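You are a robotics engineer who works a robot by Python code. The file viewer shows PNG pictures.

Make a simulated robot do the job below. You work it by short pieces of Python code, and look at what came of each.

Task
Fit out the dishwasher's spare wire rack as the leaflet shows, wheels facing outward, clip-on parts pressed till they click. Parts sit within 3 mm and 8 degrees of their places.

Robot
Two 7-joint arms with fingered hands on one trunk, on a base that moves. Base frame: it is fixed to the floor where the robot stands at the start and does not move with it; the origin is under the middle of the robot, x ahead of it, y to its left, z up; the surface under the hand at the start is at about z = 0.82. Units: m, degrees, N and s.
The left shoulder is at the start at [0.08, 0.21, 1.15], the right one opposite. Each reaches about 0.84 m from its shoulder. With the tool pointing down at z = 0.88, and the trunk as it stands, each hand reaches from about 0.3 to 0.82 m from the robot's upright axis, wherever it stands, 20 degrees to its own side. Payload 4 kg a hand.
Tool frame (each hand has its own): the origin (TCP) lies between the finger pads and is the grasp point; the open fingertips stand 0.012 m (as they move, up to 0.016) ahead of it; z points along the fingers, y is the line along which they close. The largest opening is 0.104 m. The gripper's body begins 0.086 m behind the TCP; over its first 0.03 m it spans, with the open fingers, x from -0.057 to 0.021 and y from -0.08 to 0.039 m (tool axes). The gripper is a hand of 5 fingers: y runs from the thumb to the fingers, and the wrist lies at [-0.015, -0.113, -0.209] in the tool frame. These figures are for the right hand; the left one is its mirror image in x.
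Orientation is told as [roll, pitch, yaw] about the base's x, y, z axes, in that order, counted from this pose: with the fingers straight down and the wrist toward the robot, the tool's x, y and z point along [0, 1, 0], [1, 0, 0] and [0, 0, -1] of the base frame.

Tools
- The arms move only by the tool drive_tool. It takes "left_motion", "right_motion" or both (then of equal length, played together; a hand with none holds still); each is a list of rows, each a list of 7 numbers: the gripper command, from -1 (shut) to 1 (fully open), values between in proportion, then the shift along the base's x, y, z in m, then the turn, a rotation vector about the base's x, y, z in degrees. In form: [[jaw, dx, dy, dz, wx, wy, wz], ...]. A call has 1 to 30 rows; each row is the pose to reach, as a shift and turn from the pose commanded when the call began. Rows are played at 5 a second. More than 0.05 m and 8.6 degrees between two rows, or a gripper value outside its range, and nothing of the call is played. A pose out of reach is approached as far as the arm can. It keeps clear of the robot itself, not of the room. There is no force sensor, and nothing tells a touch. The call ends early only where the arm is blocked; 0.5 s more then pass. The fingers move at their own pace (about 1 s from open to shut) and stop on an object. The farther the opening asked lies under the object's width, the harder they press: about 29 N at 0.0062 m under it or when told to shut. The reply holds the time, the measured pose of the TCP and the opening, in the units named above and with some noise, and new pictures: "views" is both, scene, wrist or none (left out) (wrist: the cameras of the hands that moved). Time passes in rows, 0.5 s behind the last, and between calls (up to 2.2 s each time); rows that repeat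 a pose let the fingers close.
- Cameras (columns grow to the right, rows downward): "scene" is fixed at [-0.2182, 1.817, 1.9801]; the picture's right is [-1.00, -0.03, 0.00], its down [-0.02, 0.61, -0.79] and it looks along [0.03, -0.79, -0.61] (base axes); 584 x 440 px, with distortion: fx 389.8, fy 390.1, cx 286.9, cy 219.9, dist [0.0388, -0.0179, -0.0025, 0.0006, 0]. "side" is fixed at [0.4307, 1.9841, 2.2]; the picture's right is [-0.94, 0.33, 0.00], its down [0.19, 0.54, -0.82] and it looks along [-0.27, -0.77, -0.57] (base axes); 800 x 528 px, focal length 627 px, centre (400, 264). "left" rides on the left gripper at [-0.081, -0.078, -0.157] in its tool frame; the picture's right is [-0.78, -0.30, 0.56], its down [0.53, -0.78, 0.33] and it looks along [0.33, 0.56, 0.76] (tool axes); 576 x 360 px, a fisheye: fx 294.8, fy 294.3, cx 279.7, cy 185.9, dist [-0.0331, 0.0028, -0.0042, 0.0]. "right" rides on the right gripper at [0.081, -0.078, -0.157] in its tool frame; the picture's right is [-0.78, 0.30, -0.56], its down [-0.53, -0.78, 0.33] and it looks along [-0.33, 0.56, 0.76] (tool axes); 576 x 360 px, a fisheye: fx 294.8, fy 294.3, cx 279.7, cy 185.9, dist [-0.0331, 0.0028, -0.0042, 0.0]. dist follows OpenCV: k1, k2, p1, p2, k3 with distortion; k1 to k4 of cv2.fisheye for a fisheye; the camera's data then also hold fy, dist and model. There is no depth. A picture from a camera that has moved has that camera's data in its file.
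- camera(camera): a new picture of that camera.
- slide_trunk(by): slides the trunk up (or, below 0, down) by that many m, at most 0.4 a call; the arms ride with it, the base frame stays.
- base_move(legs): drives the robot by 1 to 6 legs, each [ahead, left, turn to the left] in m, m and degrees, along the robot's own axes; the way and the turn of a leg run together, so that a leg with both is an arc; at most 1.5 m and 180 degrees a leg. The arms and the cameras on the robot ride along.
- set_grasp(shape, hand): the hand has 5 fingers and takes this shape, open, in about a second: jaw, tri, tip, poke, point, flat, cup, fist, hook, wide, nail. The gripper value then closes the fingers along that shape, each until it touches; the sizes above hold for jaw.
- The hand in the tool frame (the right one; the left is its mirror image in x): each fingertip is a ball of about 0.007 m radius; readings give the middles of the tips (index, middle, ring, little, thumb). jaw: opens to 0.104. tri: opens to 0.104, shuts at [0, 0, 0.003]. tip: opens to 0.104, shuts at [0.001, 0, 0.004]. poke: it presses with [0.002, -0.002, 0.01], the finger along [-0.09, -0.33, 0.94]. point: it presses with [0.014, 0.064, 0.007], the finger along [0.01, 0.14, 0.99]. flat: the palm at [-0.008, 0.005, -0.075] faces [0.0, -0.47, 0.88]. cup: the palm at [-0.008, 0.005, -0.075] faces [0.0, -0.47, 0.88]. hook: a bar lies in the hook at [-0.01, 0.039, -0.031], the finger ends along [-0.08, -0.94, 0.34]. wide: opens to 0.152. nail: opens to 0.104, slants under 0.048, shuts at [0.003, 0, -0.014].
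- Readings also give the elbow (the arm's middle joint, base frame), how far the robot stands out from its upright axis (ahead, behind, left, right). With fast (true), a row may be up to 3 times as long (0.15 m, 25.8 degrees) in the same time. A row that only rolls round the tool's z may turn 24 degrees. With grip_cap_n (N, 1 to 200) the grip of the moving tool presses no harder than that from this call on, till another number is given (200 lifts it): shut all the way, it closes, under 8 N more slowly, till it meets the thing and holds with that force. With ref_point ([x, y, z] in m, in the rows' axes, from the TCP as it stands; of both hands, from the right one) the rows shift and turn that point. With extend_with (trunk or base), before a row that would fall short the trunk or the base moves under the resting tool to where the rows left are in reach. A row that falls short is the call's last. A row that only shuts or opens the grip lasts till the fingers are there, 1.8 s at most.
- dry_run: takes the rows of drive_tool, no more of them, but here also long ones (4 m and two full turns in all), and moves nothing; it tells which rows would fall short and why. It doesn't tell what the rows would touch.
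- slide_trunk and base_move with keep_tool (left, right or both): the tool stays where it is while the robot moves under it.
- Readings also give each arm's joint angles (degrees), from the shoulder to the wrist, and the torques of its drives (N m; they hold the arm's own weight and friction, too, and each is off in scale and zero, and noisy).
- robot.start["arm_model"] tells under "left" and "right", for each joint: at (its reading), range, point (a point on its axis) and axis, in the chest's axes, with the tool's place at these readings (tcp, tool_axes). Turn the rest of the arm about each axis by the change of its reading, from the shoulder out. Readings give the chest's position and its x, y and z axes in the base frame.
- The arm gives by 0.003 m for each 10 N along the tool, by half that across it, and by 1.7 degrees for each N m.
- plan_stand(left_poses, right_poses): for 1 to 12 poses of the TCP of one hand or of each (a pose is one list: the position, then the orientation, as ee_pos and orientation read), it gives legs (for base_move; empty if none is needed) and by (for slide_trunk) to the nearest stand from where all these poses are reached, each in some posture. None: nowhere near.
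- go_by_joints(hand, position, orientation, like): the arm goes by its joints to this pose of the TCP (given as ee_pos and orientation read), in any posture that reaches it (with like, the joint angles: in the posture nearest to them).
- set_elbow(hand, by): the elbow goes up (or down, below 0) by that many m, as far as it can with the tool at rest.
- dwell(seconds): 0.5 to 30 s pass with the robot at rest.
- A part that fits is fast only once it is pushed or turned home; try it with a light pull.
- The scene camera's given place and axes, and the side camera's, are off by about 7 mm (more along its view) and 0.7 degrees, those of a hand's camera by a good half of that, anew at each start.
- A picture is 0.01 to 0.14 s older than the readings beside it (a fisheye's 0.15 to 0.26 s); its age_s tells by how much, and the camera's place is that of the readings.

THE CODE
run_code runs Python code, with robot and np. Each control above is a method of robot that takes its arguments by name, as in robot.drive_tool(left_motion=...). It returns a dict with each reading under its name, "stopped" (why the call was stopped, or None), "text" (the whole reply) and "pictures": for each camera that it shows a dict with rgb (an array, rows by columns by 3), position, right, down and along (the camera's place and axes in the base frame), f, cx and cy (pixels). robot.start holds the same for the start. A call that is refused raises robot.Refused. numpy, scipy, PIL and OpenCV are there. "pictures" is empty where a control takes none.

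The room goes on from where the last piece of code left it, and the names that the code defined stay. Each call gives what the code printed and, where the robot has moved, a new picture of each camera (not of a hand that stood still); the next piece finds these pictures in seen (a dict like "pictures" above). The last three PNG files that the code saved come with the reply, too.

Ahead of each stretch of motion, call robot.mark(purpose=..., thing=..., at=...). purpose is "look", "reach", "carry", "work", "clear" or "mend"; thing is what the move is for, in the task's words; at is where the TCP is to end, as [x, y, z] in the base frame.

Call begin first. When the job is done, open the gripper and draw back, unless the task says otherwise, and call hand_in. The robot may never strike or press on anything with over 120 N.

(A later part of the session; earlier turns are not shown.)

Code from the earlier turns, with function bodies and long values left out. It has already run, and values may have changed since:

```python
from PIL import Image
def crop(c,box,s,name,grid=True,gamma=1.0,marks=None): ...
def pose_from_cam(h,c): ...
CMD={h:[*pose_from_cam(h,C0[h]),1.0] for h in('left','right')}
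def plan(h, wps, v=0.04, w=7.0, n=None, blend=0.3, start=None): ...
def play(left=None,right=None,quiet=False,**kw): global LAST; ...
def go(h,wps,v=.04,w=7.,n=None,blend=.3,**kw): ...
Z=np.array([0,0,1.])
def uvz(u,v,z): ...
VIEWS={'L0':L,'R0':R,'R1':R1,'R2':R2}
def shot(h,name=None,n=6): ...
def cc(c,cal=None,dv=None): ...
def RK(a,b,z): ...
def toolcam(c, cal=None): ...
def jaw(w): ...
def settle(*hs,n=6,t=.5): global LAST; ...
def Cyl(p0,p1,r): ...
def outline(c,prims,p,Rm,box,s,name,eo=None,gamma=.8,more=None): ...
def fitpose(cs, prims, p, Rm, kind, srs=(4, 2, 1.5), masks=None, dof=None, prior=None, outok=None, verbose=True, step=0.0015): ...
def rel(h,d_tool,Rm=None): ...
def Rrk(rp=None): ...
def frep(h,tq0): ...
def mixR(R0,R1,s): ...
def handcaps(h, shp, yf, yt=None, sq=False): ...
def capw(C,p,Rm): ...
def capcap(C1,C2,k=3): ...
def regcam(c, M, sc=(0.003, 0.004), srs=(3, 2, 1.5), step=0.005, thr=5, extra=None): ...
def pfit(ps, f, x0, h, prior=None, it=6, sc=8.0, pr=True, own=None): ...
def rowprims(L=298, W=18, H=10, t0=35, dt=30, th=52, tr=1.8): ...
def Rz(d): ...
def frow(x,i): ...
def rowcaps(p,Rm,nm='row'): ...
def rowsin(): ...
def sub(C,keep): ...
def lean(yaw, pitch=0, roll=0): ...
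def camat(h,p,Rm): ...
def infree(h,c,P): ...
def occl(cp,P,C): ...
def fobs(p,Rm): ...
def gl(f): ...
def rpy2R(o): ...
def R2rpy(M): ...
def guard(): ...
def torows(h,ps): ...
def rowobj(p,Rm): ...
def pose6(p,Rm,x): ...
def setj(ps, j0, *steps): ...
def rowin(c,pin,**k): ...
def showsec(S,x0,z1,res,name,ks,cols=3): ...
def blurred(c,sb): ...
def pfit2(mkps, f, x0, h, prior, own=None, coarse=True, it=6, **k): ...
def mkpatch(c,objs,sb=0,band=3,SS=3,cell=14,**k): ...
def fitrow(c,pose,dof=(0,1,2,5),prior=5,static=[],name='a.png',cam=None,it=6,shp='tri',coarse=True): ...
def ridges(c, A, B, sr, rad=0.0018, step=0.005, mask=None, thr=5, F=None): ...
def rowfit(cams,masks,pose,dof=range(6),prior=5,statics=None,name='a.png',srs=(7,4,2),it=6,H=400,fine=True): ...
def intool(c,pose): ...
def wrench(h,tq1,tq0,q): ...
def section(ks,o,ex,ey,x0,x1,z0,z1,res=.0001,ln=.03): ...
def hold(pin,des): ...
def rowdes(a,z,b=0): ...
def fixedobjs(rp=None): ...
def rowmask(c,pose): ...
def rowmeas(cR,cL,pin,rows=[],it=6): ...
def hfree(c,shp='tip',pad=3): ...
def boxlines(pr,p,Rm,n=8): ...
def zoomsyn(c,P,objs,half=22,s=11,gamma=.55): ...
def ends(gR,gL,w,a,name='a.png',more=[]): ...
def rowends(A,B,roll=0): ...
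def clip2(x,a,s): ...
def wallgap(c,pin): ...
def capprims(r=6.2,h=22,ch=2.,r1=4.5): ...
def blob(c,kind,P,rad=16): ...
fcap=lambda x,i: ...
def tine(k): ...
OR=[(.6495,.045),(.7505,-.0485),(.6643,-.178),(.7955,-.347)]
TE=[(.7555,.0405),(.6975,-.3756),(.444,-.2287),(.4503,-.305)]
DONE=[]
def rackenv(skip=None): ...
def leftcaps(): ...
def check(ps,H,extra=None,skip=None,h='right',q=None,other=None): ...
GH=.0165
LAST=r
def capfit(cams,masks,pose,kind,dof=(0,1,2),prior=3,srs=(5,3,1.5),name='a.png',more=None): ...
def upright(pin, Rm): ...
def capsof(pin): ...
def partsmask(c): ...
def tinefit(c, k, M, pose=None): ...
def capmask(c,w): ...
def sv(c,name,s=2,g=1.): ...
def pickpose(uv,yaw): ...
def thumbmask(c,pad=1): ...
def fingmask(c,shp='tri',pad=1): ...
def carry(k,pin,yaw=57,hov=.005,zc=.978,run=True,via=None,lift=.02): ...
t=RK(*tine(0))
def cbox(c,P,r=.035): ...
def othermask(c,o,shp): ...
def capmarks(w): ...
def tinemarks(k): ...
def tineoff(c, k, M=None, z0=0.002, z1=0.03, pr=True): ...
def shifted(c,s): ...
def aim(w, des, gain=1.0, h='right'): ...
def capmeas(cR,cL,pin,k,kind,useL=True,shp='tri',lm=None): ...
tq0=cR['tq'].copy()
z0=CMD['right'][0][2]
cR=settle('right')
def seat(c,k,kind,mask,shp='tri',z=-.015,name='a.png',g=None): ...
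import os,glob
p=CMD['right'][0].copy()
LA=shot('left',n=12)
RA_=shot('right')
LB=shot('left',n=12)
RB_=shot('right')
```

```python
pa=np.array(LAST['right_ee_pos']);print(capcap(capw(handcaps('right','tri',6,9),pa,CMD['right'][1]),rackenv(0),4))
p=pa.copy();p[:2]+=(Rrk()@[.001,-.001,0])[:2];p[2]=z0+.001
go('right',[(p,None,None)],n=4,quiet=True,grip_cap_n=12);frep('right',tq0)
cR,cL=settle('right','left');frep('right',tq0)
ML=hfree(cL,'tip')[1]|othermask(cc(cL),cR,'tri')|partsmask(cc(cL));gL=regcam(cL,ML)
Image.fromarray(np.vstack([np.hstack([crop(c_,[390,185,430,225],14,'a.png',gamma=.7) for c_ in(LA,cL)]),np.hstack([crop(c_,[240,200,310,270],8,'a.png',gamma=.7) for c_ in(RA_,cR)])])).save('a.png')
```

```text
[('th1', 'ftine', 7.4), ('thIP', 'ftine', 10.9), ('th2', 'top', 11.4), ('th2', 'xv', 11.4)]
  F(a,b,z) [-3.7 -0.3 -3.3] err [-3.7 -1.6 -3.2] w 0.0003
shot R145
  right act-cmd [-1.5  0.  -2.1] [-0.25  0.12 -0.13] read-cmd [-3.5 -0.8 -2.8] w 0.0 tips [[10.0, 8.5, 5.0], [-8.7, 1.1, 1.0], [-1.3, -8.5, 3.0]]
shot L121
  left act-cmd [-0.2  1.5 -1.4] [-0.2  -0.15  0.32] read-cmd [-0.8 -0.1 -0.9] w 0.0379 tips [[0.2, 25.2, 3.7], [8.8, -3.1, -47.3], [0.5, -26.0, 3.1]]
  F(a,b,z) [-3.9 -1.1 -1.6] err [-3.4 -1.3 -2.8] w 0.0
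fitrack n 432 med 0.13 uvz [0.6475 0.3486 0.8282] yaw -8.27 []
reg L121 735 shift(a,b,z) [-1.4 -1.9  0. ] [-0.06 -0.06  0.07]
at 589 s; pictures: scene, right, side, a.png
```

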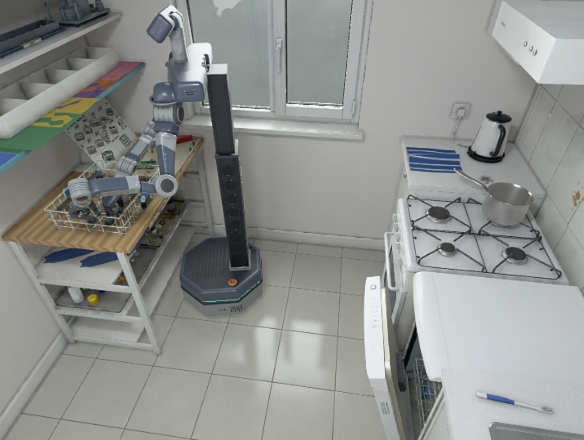

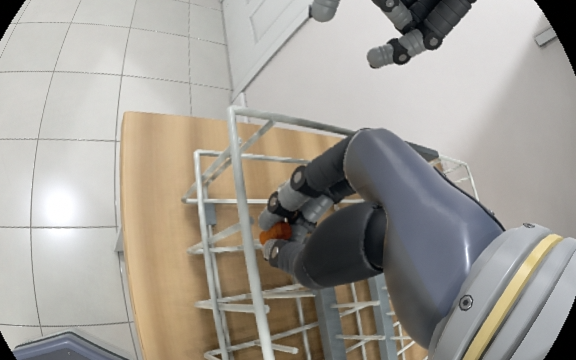

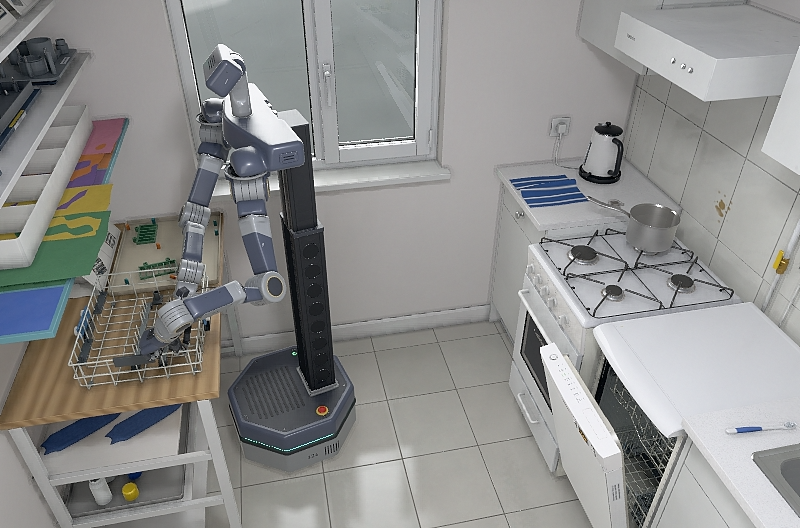

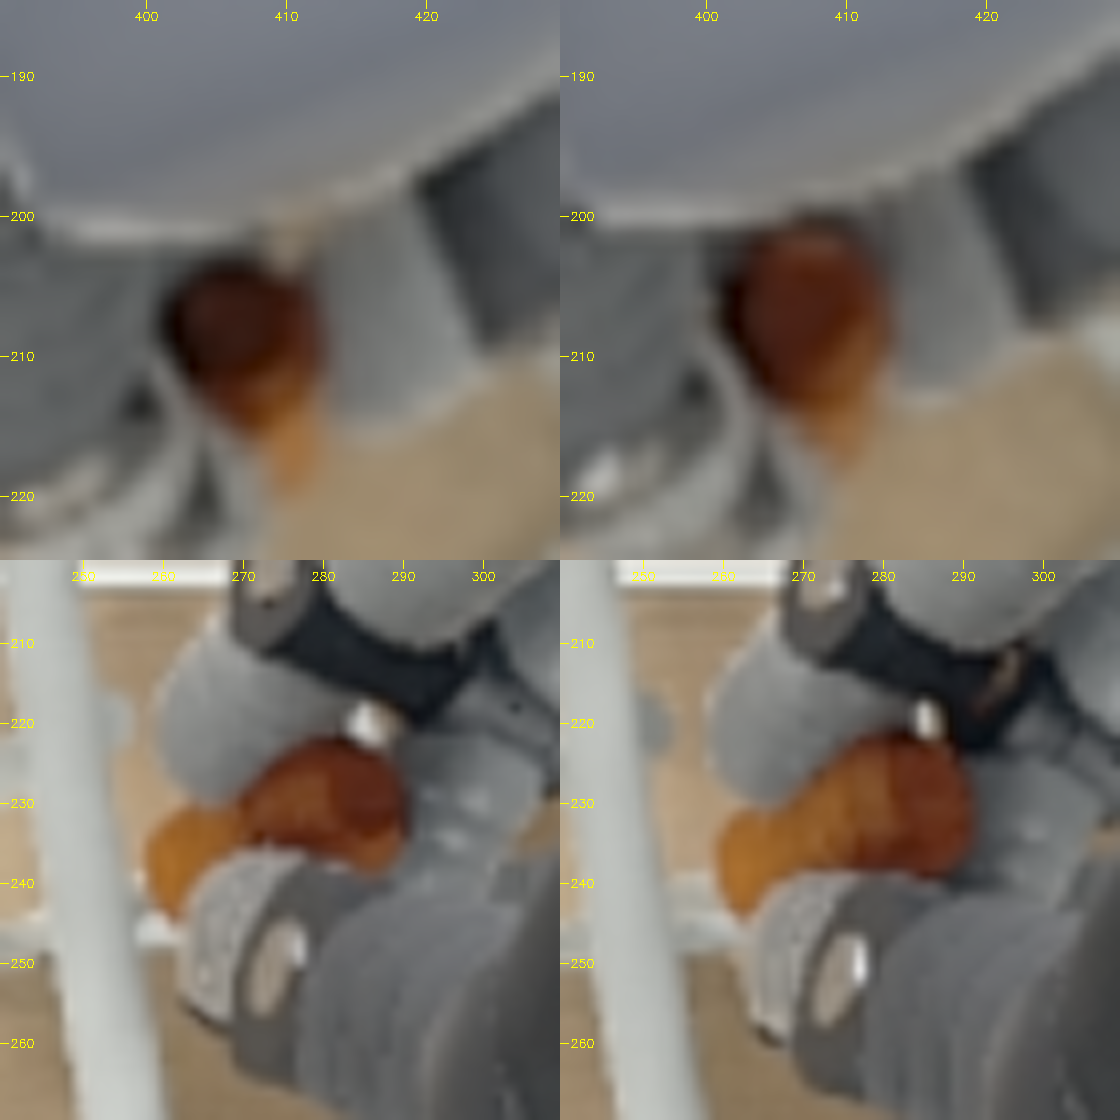

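```python
def fill(c,like):
    c['pose']=pose_from_cam(c['hand'],c);c.setdefault('tips',like['tips']);return c
def capmaskL(g,gR,c):
    # only edges where the outside is not the hand are trusted; colour decides that
    return None
res=[]
for a,b in((RA_,LA),(RB_,LB),(cR,cL)):
    a=fill(a,cR);b=fill(b,cL);g1=regcam(a,hfree(a,'tri')[1]|partsmask(cc(a)));g2=regcam(b,hfree(b,'tip')[1]|othermask(cc(b),g1,'tri')|partsmask(cc(b)))
    w=capfit([g1,g2],[fingmask(a),lambda uv,P:(uv[:,0]>406)&(uv[:,1]<216)],(t-Z*.013,np.eye(3)),'orange',dof=range(5),prior=[1,1,5,3,3],srs=(4,2.5,1.5),name='x%d.png'%len(res),more=tinemarks(0))
    print('   foot',((w[0]-t)@Rrk()*1e3).round(2),'tilt',np.degrees(w[1][:,2]@Rrk())[:2].round(1));res.append(w)
```

```text
fitrack n 57 med 0.28 uvz [0.6487 0.3481 0.8305] yaw -8.13 []
reg R143 126 shift(a,b,z) [-1.7 -0.9 -1.9] [-0.23  0.16 -0.22]
fitrack n 424 med 0.12 uvz [0.6461 0.3484 0.8292] yaw -8.26 []
reg L119 714 shift(a,b,z) [-0.  -1.7 -1.1] [ 0.01 -0.15  0.05]
fit n [42, 43] med 0.18 d mm [0.3 0.8 0.5] deg [-6.8  3.1  0. ] sd [ 0.1   0.08  0.21  7.95 10.71]
   foot [ -0.19  -0.6  -12.43] tilt [2.  7.1]
fitrack n 60 med 0.18 uvz [0.6496 0.3483 0.8301] yaw -8.09 []
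reg R144 106 shift(a,b,z) [-2.4 -1.3 -1.5] [-0.09  0.05 -0.1 ]
fitrack n 414 med 0.11 uvz [0.6469 0.3466 0.8295] yaw -8.26 []
reg L120 693 shift(a,b,z) [-0.7  0.1 -1. ] [ 0.02 -0.08  0.04]
fit n [35, 28] med 0.16 d mm [ 0.9  0.9 -1.7] deg [-5.   1.5  0. ] sd [ 0.14  0.12  0.25 14.27 14.43]
   foot [  0.64   0.02 -14.64] tilt [0.8 5.2]
fitrack n 58 med 0.29 uvz [0.6488 0.3483 0.8302] yaw -8.04 []
reg R145 113 shift(a,b,z) [-1.6 -1.  -1.4] [-0.22  0.17 -0.14]
fitrack n 434 med 0.13 uvz [0.6475 0.3486 0.8282] yaw -8.28 []
reg L121 734 shift(a,b,z) [-1.3 -1.9  0. ] [-0.07 -0.06  0.07]
fit n [33, 39] med 0.17 d mm [1.2 0.7 1.9] deg [-4.8 -0.8  0. ] sd [ 0.1   0.11  0.19 12.64 12.13]
   foot [  1.42  -0.04 -11.05] tilt [-1.5  4.7]
at 589 s; pictures: x0.png, x1.png, x2.png
```

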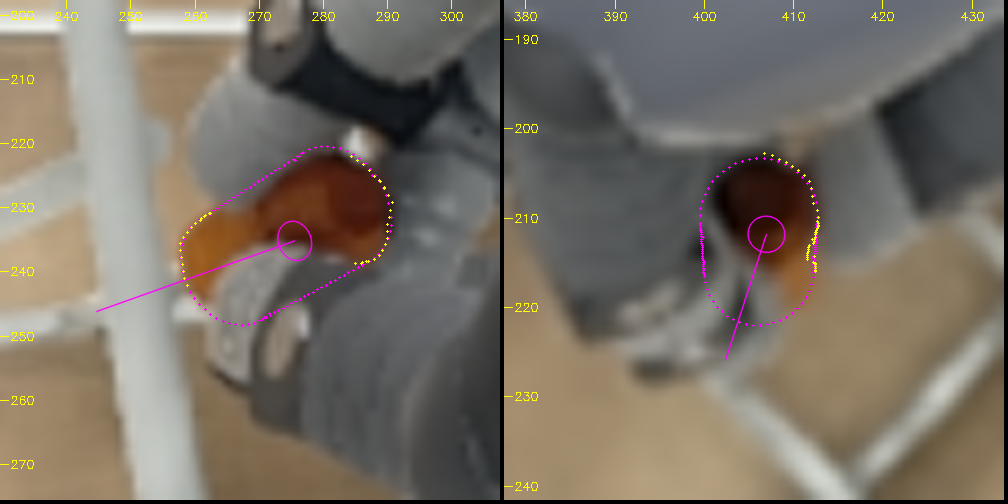

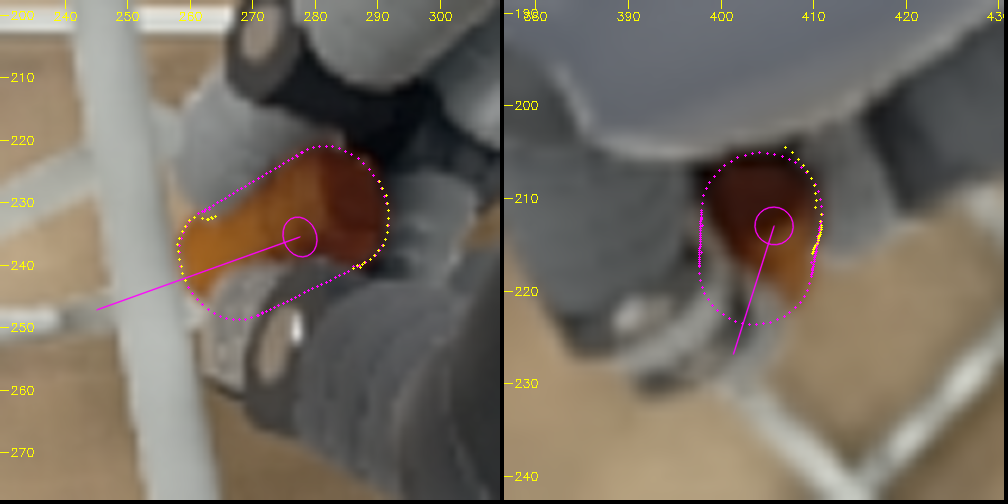

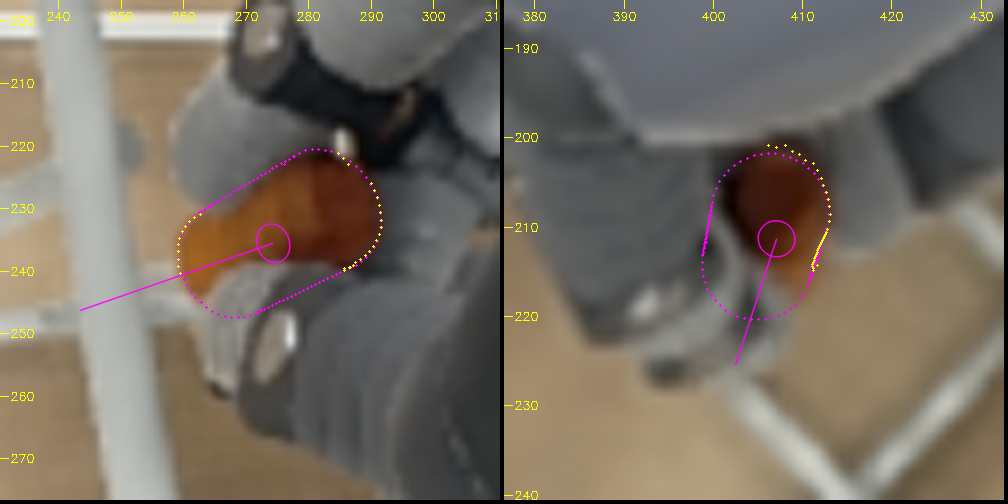

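```python
p1=CMD['right'][0]+Rrk()@[-.002,-.001,-.001]
play(right=[[p1,CMD['right'][1],jaw(.020)]]*2,grip_cap_n=200)
cR,cL=settle('right','left',n=12);frep('right',tq0)
def seat2(a,b,k,kind,lm=None,name='a.png',shp='tri'):
    t=RK(*tine(k));g1=regcam(a,hfree(a,shp)[1]|partsmask(cc(a)));MO=hfree(b,'tip')[1]|othermask(cc(b),g1,shp);g2=regcam(b,MO|partsmask(cc(b)))
    w=capfit([g1,g2],[fingmask(a),lm],(t-Z*.015,np.eye(3)),kind,dof=range(5),prior=[1,1,5,2,2],srs=(4,2.5,1.5),name=name,more=tinemarks(k))
    print('   foot',((w[0]-t)@Rrk()*1e3).round(2),'tilt',np.degrees(w[1][:,2]@Rrk())[:2].round(1));return w,g1,g2
w,gR,gL=seat2(cR,cL,0,'orange')
```

```text
right t 589.5 pos [0.5784, 0.4491, 0.8875] [0.1, -0.2, 48.6] err mm [-0.2 -1.  -0.7] deg [ 0.   0.2 -0.2] w 0.01 q [-48.8, 47.7, -39.5, 44.2, 4.6, -55.0, 41.4]
shot R146
  right act-cmd [ 0.7 -0.1  0.3] [-0.14  0.11 -0.3 ] read-cmd [-0.5 -0.7 -0.6] w 0.0196 tips [[8.2, 18.1, 3.8], [-8.6, 16.3, 4.4], [-0.7, -17.7, 3.3]]
shot L122
  left act-cmd [-0.1  1.5 -1.7] [-0.19 -0.14  0.31] read-cmd [-0.6 -0.2 -1. ] w 0.0379 tips [[0.2, 25.2, 3.7], [8.8, -3.1, -47.3], [0.5, -26.0, 3.1]]
  F(a,b,z) [-0.2 -0.1  0.1] err [-0.4 -0.7 -0.6] w 0.0196
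fitrack n 74 med 0.25 uvz [0.6485 0.347  0.8307] yaw -8.17 []
reg R146 126 shift(a,b,z) [-2.1 -0.1 -1.6] [-0.05  0.1  -0.02]
fitrack n 427 med 0.12 uvz [0.6474 0.3488 0.8281] yaw -8.27 []
reg L122 726 shift(a,b,z) [-1.2 -2.   0.2] [-0.06 -0.05  0.06]
fit n [89, 99] med 0.19 d mm [0.2 0.2 2.6] deg [-1.3 -0.8  0. ] sd [0.07 0.05 0.14 5.46 7.  ]
   foot [  0.37  -0.03 -12.38] tilt [-0.9  1.1]
at 590 s; pictures: scene, right, side, a.png
```

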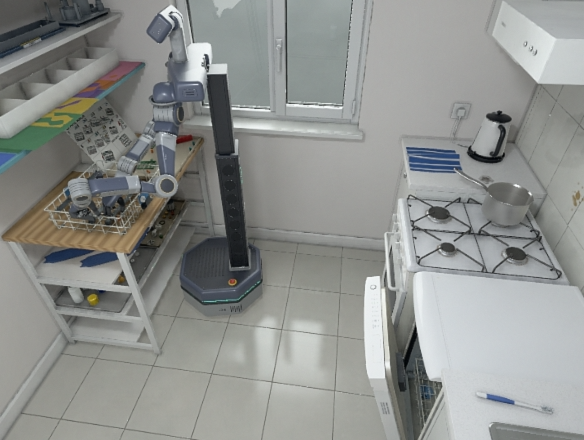

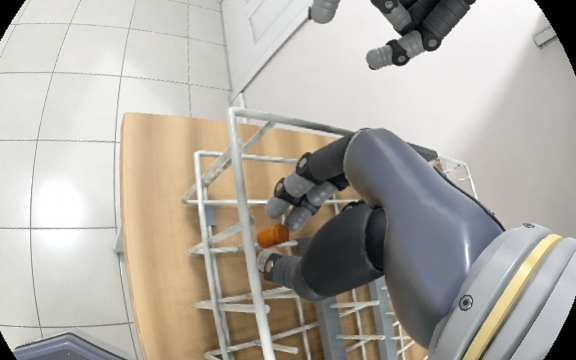

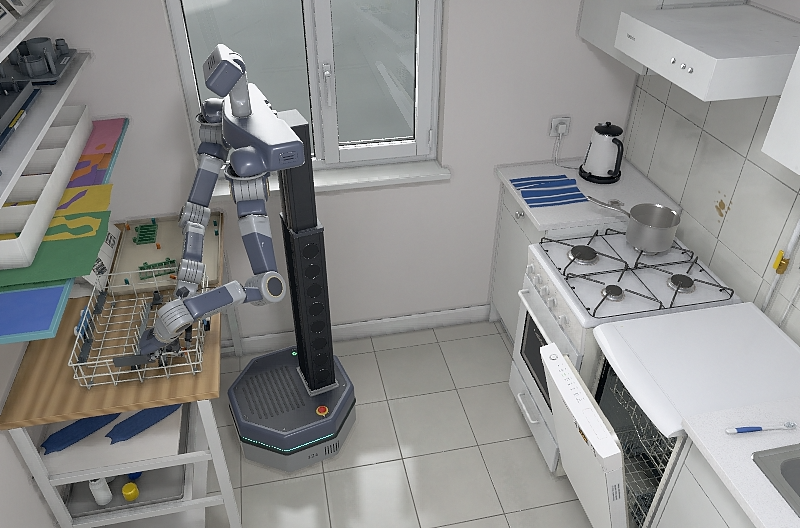

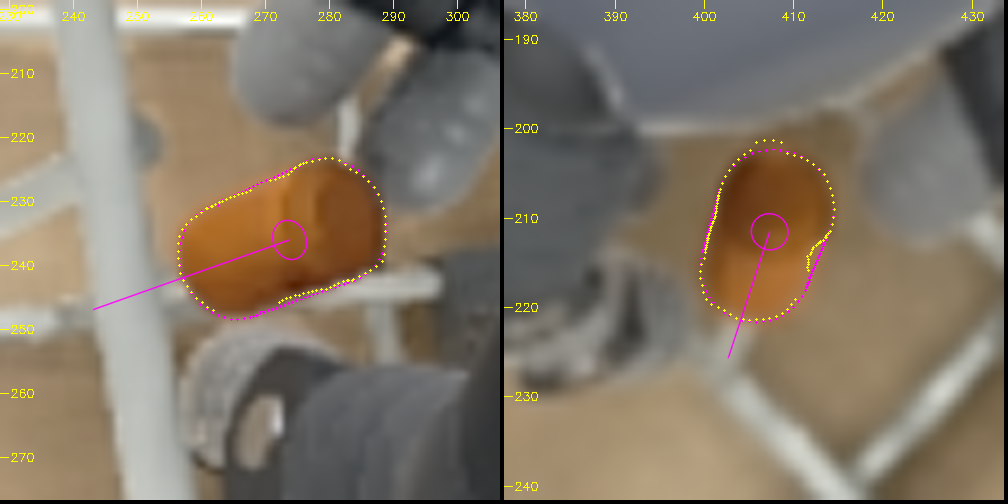

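```python
capw0=w;Rm=CMD['right'][1];topc=w[0]+Z*.023
off=CMD['right'][0]-gR['pose'][0];print('cmd - registered',(off@Rrk()*1e3).round(1))
pP=topc+Z*(.007+.004)-Rm@np.array([0,-.008,.003])+off
p=CMD['right'][0];ps=setj(plan('right',[(p*[1,1,0]+Z*(pP[2]+.001),None,None),(pP,None,None)],v=.008,blend=.4),jaw(.020),(-2,-1));ps+=[ps[-1]]
print([((x[0]-p)@Rrk()*1e3).round(1).tolist()+[x[2]] for x in ps]);check(ps,handcaps('right','tri',16,17),skip=0)
robot.mark(purpose='work',thing='orange cap',at=(pP-Z*.006).tolist())
play(right=ps,grip_cap_n=20);cR,cL=settle('right','left');frep('right',tq0)
w,gR,gL=seat2(cR,cL,0,'orange');print('thumb - cap top',((gR['pose'][0]+gR['pose'][1]@cR['tips'][4]-topc)@Rrk()*1e3).round(1))
```

```text
cmd - registered [1.4 0.1 1.3]
[[0.0, 0.0, 1.8, -0.6153846153846154], [0.0, 0.0, 7.3, -0.6153846153846154], [0.0, 0.0, 14.7, -0.6153846153846154], [0.8, 1.5, 20.2, -0.6153846153846154], [3.1, 6.0, 19.9, -1], [3.9, 7.7, 19.7, -1], [3.9, 7.7, 19.7, -1]]
7 rows; rack ('ix2', 'top', 6.3) other ('palm', 'ix0', 49.7) env (59, 'table') margin 42 err 0 q [-48.  50. -41.  44.   7. -56.  40.]
right t 592.0 pos [0.582, 0.4558, 0.9082] [0.2, -0.2, 48.6] err mm [-1.6 -1.3  0.3] deg [ 0.1  0.2 -0.2] w 0.0001 q [-48.9, 49.7, -38.8, 44.6, 5.7, -57.1, 40.0]
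shot R147
  right act-cmd [-1.  -0.5 -0.4] [-0.09  0.1  -0.28] read-cmd [-1.6 -1.4  0.2] w 0.0001 tips [[9.0, 2.4, 3.9], [-8.9, -0.4, 1.3], [0.8, -2.0, 1.4]]
shot L123
  left act-cmd [-0.1  1.5 -1.8] [-0.2  -0.13  0.31] read-cmd [-0.6 -0.2 -1.1] w 0.0379 tips [[0.2, 25.2, 3.7], [8.8, -3.1, -47.3], [0.5, -26.0, 3.1]]
  F(a,b,z) [-0.4 -0.1  0.2] err [-1.4 -1.6  0.2] w 0.0001
fitrack n 90 med 0.20 uvz [0.6474 0.3471 0.8296] yaw -8.21 []
reg R147 149 shift(a,b,z) [-0.9 -0.2 -0.7] [-0.12  0.12  0.03]
fitrack n 447 med 0.12 uvz [0.6474 0.3487 0.8281] yaw -8.27 []
reg L123 742 shift(a,b,z) [-1.2 -2.   0. ] [-0.06 -0.1   0.06]
fit n [87, 3] med 0.24 d mm [ 0.9  0.2 -0.2] deg [ 0.4 -4.3  0. ] sd [ 0.48  0.06  0.96  7.43 20.82]
   foot [  1.73   0.49 -15.19] tilt [-4.2 -1. ]
thumb - cap top [ 2.2  4.8 12.9]
at 592 s; pictures: scene, right, side, a.png
```

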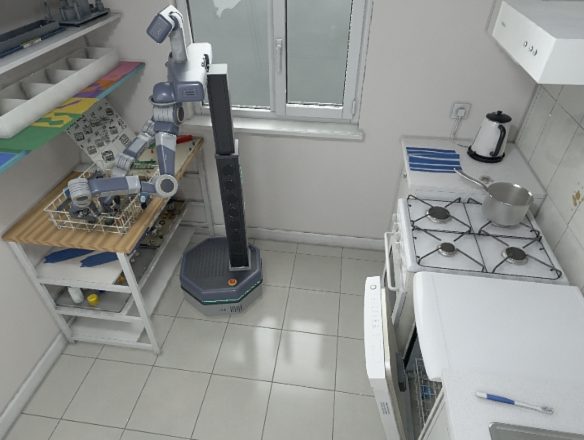

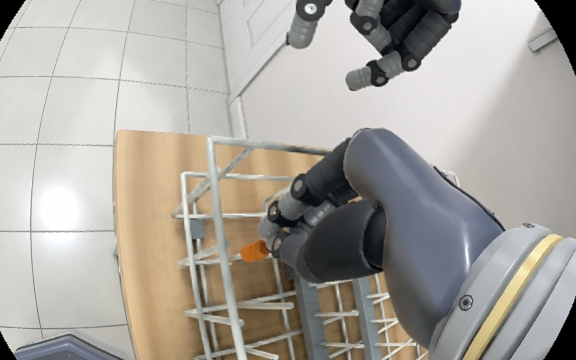

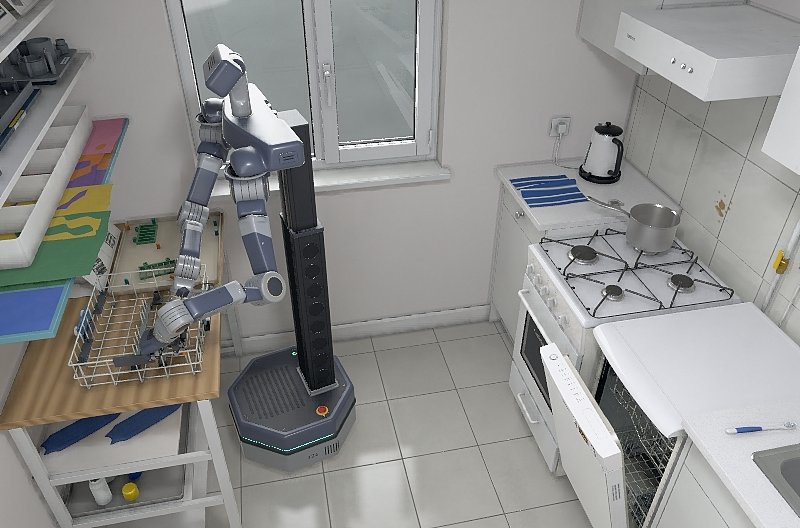

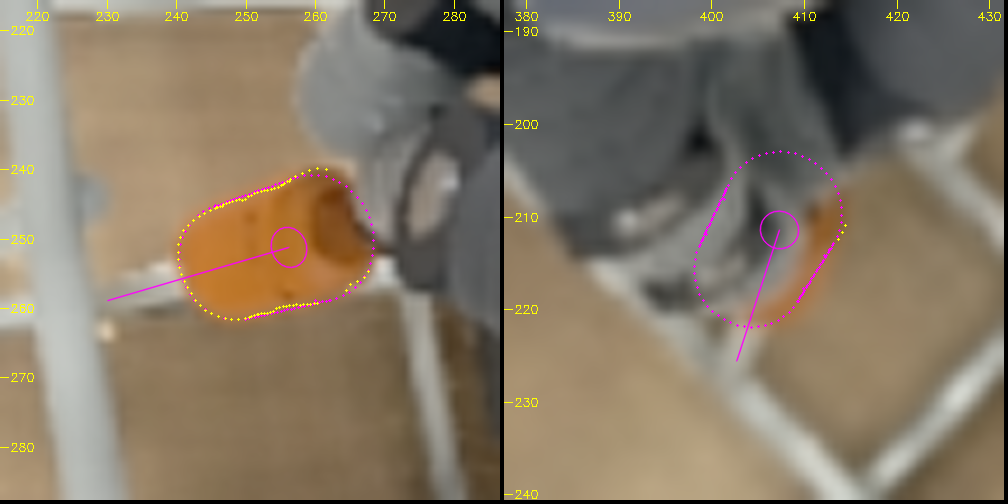

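```python
tq0=cR['tq'].copy();p1=CMD['right'][0]+Rrk()@[-.0036,-.0036,-.003];zt=CMD['right'][0][2]-.0059
go('right',[(p1,None,None),(p1-Z*.004,None,None)],n=4,quiet=True);print(-1.1,end='');frep('right',tq0)
for d in(.004,.004,.004):
    go('right',[(CMD['right'][0]-Z*d,None,None)],n=2,quiet=True);print(round((CMD['right'][0][2]-zt)*1e3,1),end='');F=frep('right',tq0);print(np.round(np.array(LAST['right_fingertips'])[[0,1,4]]*1e3,1).tolist())
    if F[2]>17 or np.hypot(*F[:2])>6:break
cR=settle('right');w=seat(cR,0,'orange',fingmask(cR))
```

```text
-1.1  F(a,b,z) [-0.9  0.4  2.5] err [-2.2 -0.4  1.6] w 0.0001
-5.1  F(a,b,z) [-1.5 -3.2  9.4] err [-2.2 -0.2  5.5] w 0.0001
[[9.0, 2.4, 3.9], [-8.9, -0.4, 1.3], [0.3, -0.8, 1.3]]
-9.1  F(a,b,z) [-2.2 -6.  18. ] err [-1.2 -0.7  8.6] w 0.0001
[[9.0, 2.4, 3.9], [-8.9, -0.4, 1.3], [0.3, -0.8, 1.3]]
shot R148
  right act-cmd [-1.1  0.5  9.7] [ 0.31  0.06 -0.1 ] read-cmd [-1.3 -0.4  8.6] w 0.0001 tips [[9.0, 2.4, 3.9], [-8.9, -0.4, 1.3], [0.3, -0.8, 1.3]]
fitrack n 89 med 0.21 uvz [0.6482 0.3469 0.8301] yaw -8.17 []
reg R148 155 shift(a,b,z) [-1.7 -0.  -1.1] [-0.08  0.17  0.03]
fit n [65] med 0.09 d mm [ 4.6  0.3 -6.9] deg [0. 0. 0.] sd [1.02 0.06 1.85]
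  seat 0 [  4.47   0.96 -21.93]
at 596 s; pictures: scene, right, side, a.png
```

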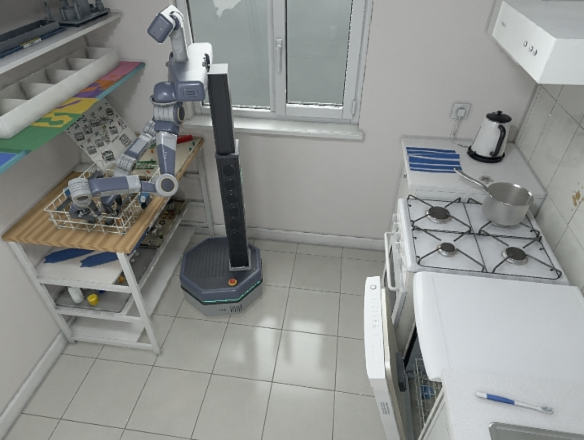

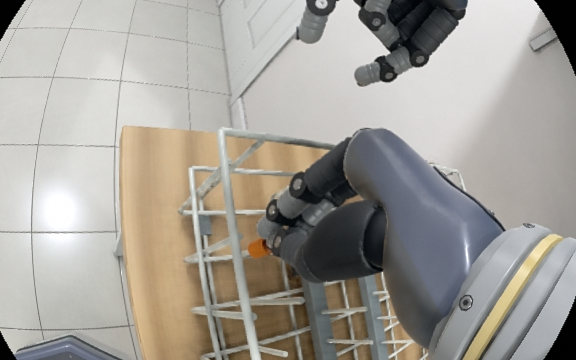

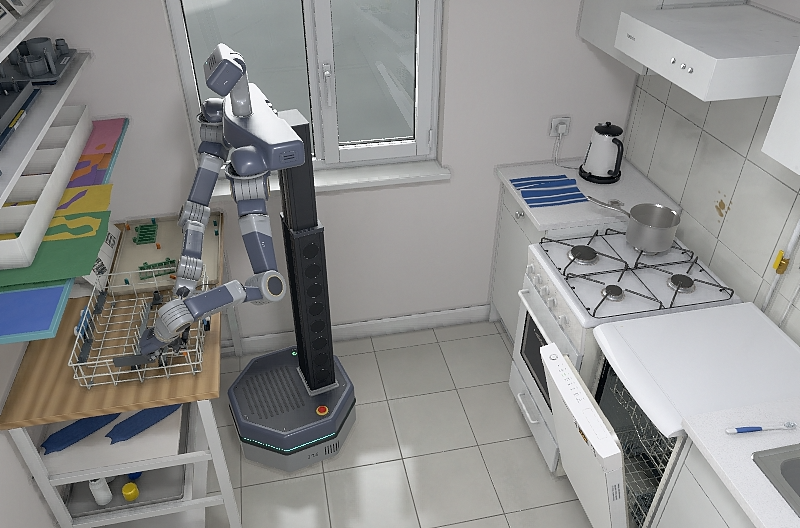

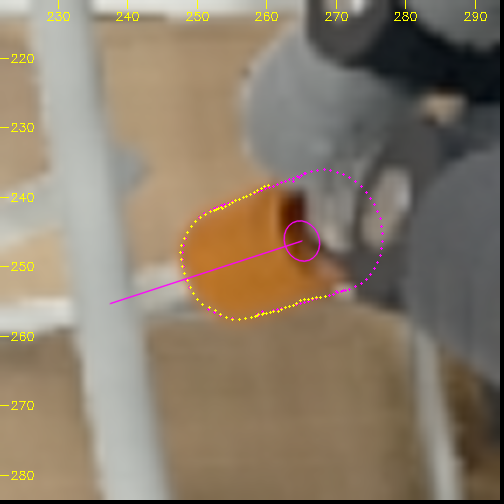

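```python
R148=cR
go('right',[(CMD['right'][0]+Z*.0165,None,None)],n=4,quiet=True);frep('right',tq0)
cR,cL=settle('right','left')
def seat(c,k,kind,mask=None,shp='tri',z=-.014,name='a.png',g=None):
    g=g or regcam(c,hfree(c,shp)[1]|partsmask(cc(c)));t=RK(*tine(k));d=t-g['position'];e=np.cross(d,Z);e/=np.linalg.norm(e)
    B=np.zeros((6,2));B[:3,0]=e;B[2,1]=1;ctr=np.array([0,0,.0115]);prs=[Cyl([0,0,-.0115],[0,0,.0091],.00645),Cyl([0,0,.009],[0,0,.0113],.0041)]
    p,Rm,E=fitpose([g],prs,t+Z*z+ctr,np.eye(3),kind,srs=(4,2,1.5),masks=[mask or fingmask(c)],dof=B,prior=[.002,.01],step=.0008,verbose=False)
    b,s=cbox(g,t,.022);outline(g,prs,p,Rm,b,s*.6,name,E[0],more=tinemarks(k));print('  seat',c['name'],k,((p-ctr-t)@Rrk()*1e3).round(2),len(E[0][0]));return p-ctr,Rm
for c_,n in((VIEWS['R146'],'x.png'),(VIEWS['R147'],'a.png'),(R148,'b.png'),(cR,'c.png')): seat(c_,0,'orange',name=n)
```

```text
F(a,b,z) [-0.4 -0.7  0.3] err [-1.4 -0.8 -0.6] w 0.0001
shot R149
  right act-cmd [0.6 0.1 1.2] [-0.08  0.17 -0.21] read-cmd [-1.6 -0.3 -0.6] w 0.0001 tips [[9.0, 2.4, 3.9], [-8.9, -0.4, 1.3], [0.3, -0.8, 1.3]]
shot L124
  left act-cmd [ 0.3  1.  -1.6] [-0.27 -0.1   0.34] read-cmd [-1.1 -0.6 -1. ] w 0.0379 tips [[0.2, 25.2, 3.7], [8.8, -3.1, -47.3], [0.5, -26.0, 3.1]]
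fitrack n 74 med 0.25 uvz [0.6485 0.347  0.8307] yaw -8.17 []
reg R146 126 shift(a,b,z) [-2.1 -0.1 -1.6] [-0.05  0.1  -0.02]
  seat R146 0 [ -0.05   0.24 -12.09] 91
fitrack n 90 med 0.20 uvz [0.6474 0.3471 0.8296] yaw -8.21 []
reg R147 149 shift(a,b,z) [-0.9 -0.2 -0.7] [-0.12  0.12  0.03]
  seat R147 0 [ -0.04   0.22 -12.22] 83
fitrack n 89 med 0.21 uvz [0.6482 0.3469 0.8301] yaw -8.17 []
reg R148 155 shift(a,b,z) [-1.7 -0.  -1.1] [-0.08  0.17  0.03]
  seat R148 0 [ -0.04   0.19 -13.71] 59
fitrack n 97 med 0.19 uvz [0.6485 0.3475 0.831 ] yaw -8.14 []
reg R149 162 shift(a,b,z) [-1.9 -0.4 -2.1] [-0.14  0.11 -0.01]
  seat R149 0 [ -0.04   0.21 -13.62] 75
at 597 s; pictures: scene, right, side, a.png, b.png, c.png
```

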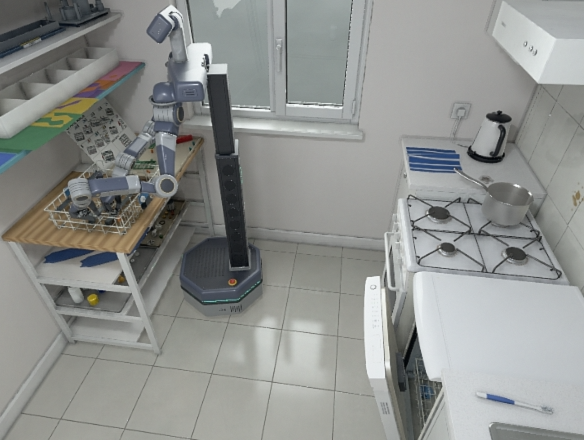

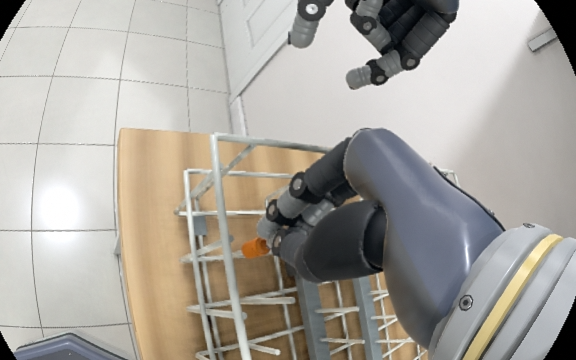

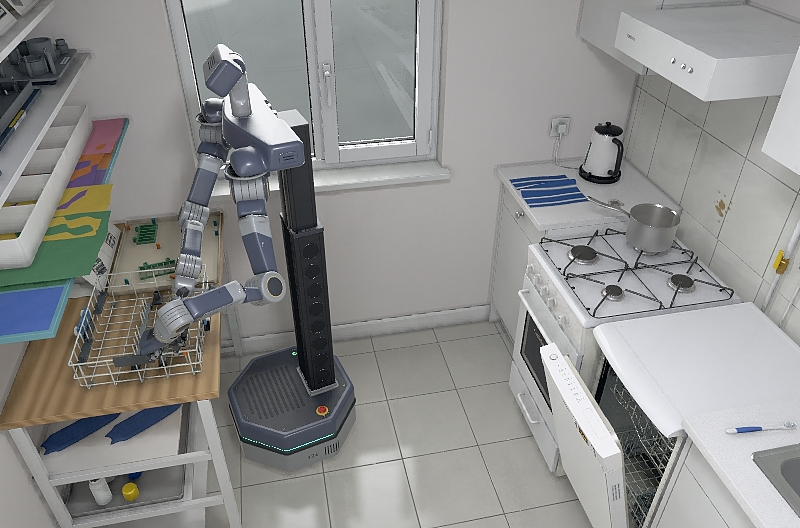

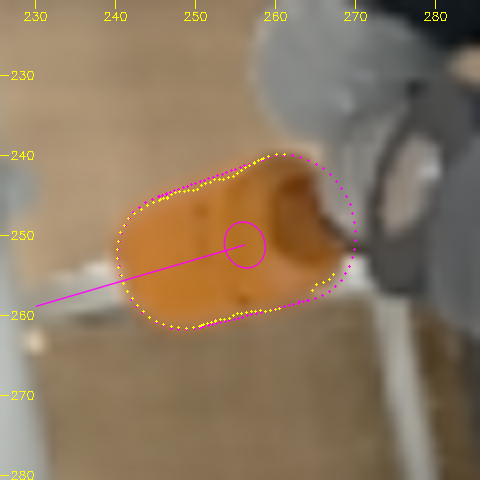

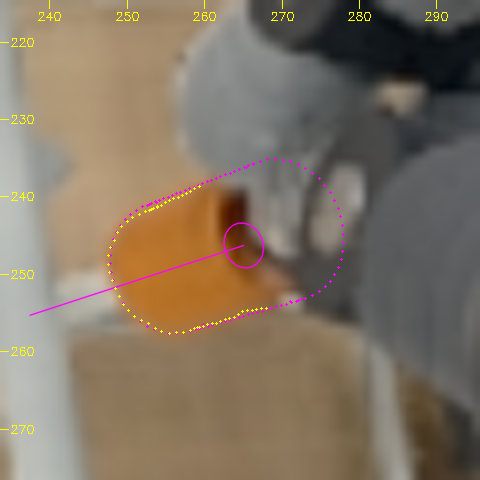

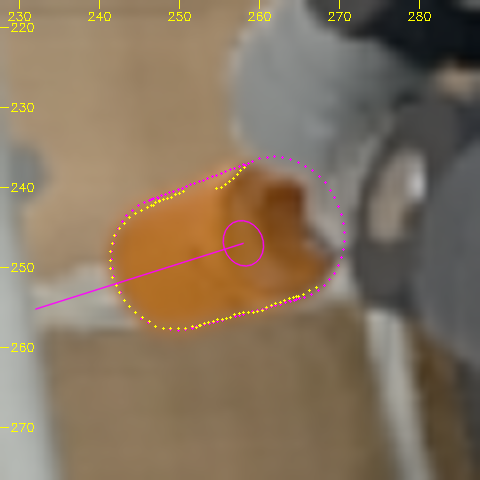

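```python
DONE.append(0);SEAT={0:-13.6}
CT3=np.array([0,.0010,.0035])
def trayenv(excl=()):
    n,A,B,r=[],[],[],[]
    for nm,uv in list(zip(['O0','O1','O2','O3'],OR))+list(zip(['T0','T1','T2','T3'],TE)):
        if nm in excl or nm in GONE or uv is None: continue
        n.append(nm);A.append(uvz(*uv,.83));B.append(uvz(*uv,.841));r.append(.0066)
    for nm,a,b,rr in [('funnel',(.551,-.114,.83),(.551,-.114,.84),.019),('handle',(.565,-.31,.838),(.485,-.37,.838),.017)]+[('sleeve',(*uv,.83),(*uv,.838),.009) for uv in((.622,-.071),(.702,-.057),(.756,-.25),(.756,-.331))]:
        if nm in GONE: continue
        n.append(nm);A.append(uvz(*a));B.append(uvz(*b));r.append(rr)
    W=[(.436,.099),(.809,.099),(.809,-.395),(.436,-.395)]
    for i in range(4):
        for z in(.83,.840): n.append('wall');A.append(uvz(*W[i],z));B.append(uvz(*W[(i+1)%4],z));r.append(.003)
    return n,np.array(A),np.array(B),np.array(r)
GONE={'O1'};print(OR);OR[0]=(.597,.0395)
def reach(uv,yaw,nm,w=.026,zc=.976,run=True,hov=0,via=None,v=.045):
    pG,Rm=pickpose(uv,yaw);p=CMD['right'][0];R0=CMD['right'][1];pv=uvz(min(uv[0],.66),.06,zc-.003) if via is None else via
    ps=plan('right',[(p*[1,1,0]+Z*zc,None,None,.025),(pv,mixR(R0,Rm,.5),None),(pG+Z*(.055+hov),Rm,None),(pG+Z*hov,None,None,.016)],v=v,w=7.5,blend=.35)
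    ps=setj(ps,CMD['right'][2],(4,jaw(w)));H=handcaps('right','tri',w*500+7,w*500+8)
    o=check(ps,H,skip=None);E=trayenv([nm]);print('tray',min((capcap(capw(H,x[0],x[1]),E,1)[0] for x in ps),key=lambda x:x[2]))
    if run:
        robot.mark(purpose='reach',thing=('orange' if nm[0]=='O' else 'teal')+' cap',at=pG.tolist());play(right=ps,grip_cap_n=200);return look1(nm)
    return ps
def look1(nm):
    c=settle('right');pin=capfit([toolcam(c)],[thumbmask(c)],(CT3+[0,0,GH+(CMD['right'][0][2]-.844)],np.diag([1.,-1,-1])),'orange' if nm[0]=='O' else 'teal',dof=(0,1),prior=4,srs=(7,4,1.5));print('cap in tool',(pin[0]*1e3).round(1));return c,pin
ps=reach(OR[2],44,'O2',run=False)
```

```text
[(0.6495, 0.045), (0.7467, -0.0483), (0.6643, -0.178), (0.7955, -0.347)]
25 rows; rack ('ix2', 'top', 11.8) other ('ix2', 'ix0', 49.9) env (13, 'table') margin 19 err 0 q [ 51.   6.   2.  87.  36. -88. -83.]
tray ('lt2', 'sleeve', 72.0)
at 597 s; pictures: none, as the robot has not moved
```

```python
c,pin=reach(OR[2],44,'O2')
```

```text
25 rows; rack ('ix2', 'top', 11.8) other ('ix2', 'ix0', 49.9) env (13, 'table') margin 19 err 0 q [ 51.   6.   2.  87.  36. -88. -83.]
tray ('lt2', 'sleeve', 72.0)
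right t 603.0 pos [0.6381, -0.2517, 0.846] [-0.1, 0.1, 37.8] err mm [-2.3 -2.3  2. ] deg [-0.1  0.   0. ] w 0.0251 q [43.1, 5.3, 10.2, 88.0, 35.9, -89.5, -84.0]
shot R150
  right act-cmd [ 0.2 -2.   2.5] [-0.09  0.   -0.06] read-cmd [-2.4 -2.3  2.1] w 0.0251 tips [[9.1, 20.3, 4.6], [-9.0, 20.1, 4.1], [0.5, -21.0, 3.3]]
fit n [101] med 0.17 d mm [2.3 2.  0. ] deg [0. 0. 0.] sd [0.06 0.06]
cap in tool [ 2.3  3.  20. ]
at 604 s; pictures: scene, right, side, a.png
```

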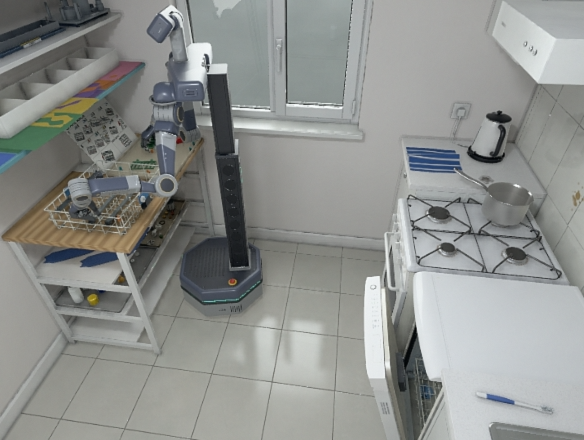

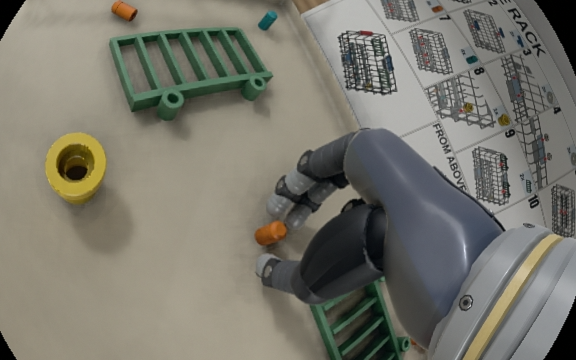

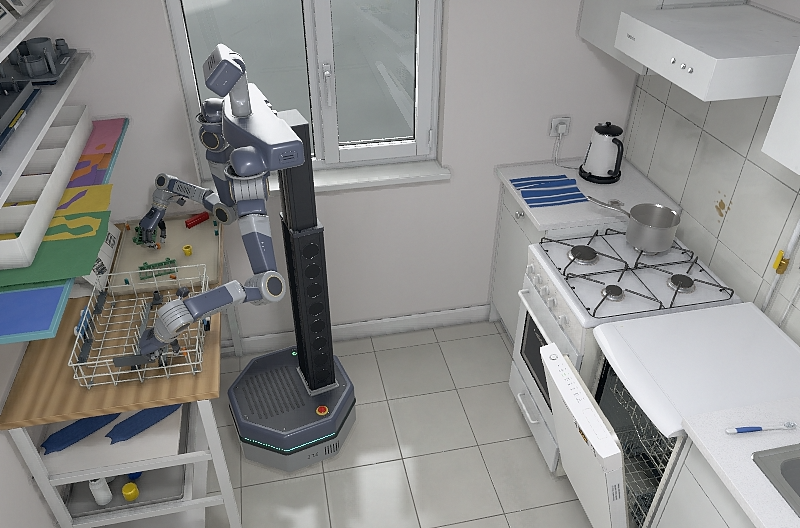

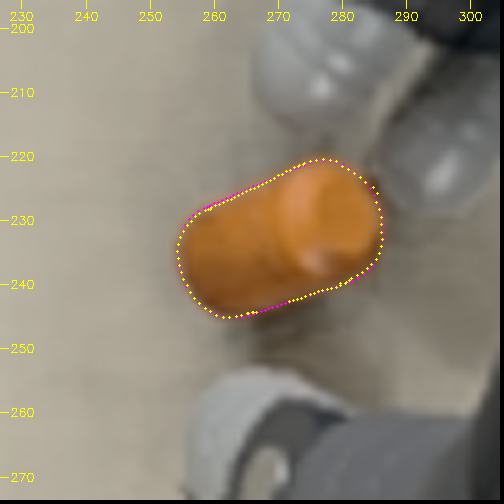

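```python
def look1(nm,c=None):
    c=c or settle('right');pin=capfit([toolcam(c)],[thumbmask(c)],(CT3+[0,0,GH+(c['read'][0][2]-.844)],np.diag([1.,-1,-1])),'orange' if nm[0]=='O' else 'teal',dof=(0,1),prior=4,srs=(7,4,1.5));print('cap in tool',(pin[0]*1e3).round(1));return c,pin
def take(nm,pin,gain=.85):
    d=pin[0]-(CT3+[0,0,GH]);p1=rel('right',d*gain);R1=CMD['right'][1];j=CMD['right'][2];kind='orange' if nm[0]=='O' else 'teal'
    play(right=([[(p1+CMD['right'][0])/2,R1,j],[p1,R1,j],[p1,R1,j]] if np.linalg.norm(d)>.0009 else [])+[[p1,R1,-1]],grip_cap_n=5);GONE.add(nm)
    c=settle('right');pin=capfit([toolcam(c)],[fingmask(c)],(CT3+[0,0,GH+(c['read'][0][2]-.844)],np.diag([1.,-1,-1])),kind,dof=range(5),prior=[2,2,.4,3,3],srs=(3,1.5));print('cap in tool',(pin[0]*1e3).round(1),np.degrees(pin[1][:2,2]).round(1));return c,pin
c,pin=look1('O2',c);c,pin=take('O2',pin)
```

```text
fit n [101] med 0.16 d mm [1.3 3.  0. ] deg [0. 0. 0.] sd [0.06 0.06]
cap in tool [ 1.3  4.  22.1]
right t 605.5 pos [0.641, -0.2481, 0.843] [-0.1, 0.1, 37.8] err mm [-0.7 -1.1  0.8] deg [-0.1  0.   0. ] w 0.0058 q [42.7, 4.9, 9.8, 87.9, 35.9, -88.6, -83.6]
shot R151
  right act-cmd [-0.5 -0.1  1. ] [-0.07  0.06  0.02] read-cmd [-0.8 -1.   0.7] w 0.005 tips [[8.0, 9.4, 3.4], [-9.3, 6.5, 4.3], [0.4, -11.8, 3.1]]
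fit n [46] med 0.12 d mm [-0.1 -0.4  0. ] deg [ 1.7 -0.5  0. ] sd [ 0.22  0.23  0.4  14.31 11.9 ]
cap in tool [-0.2  0.2 18.9] [0.5 1.7]
at 606 s; pictures: scene, right, side, a.png
```

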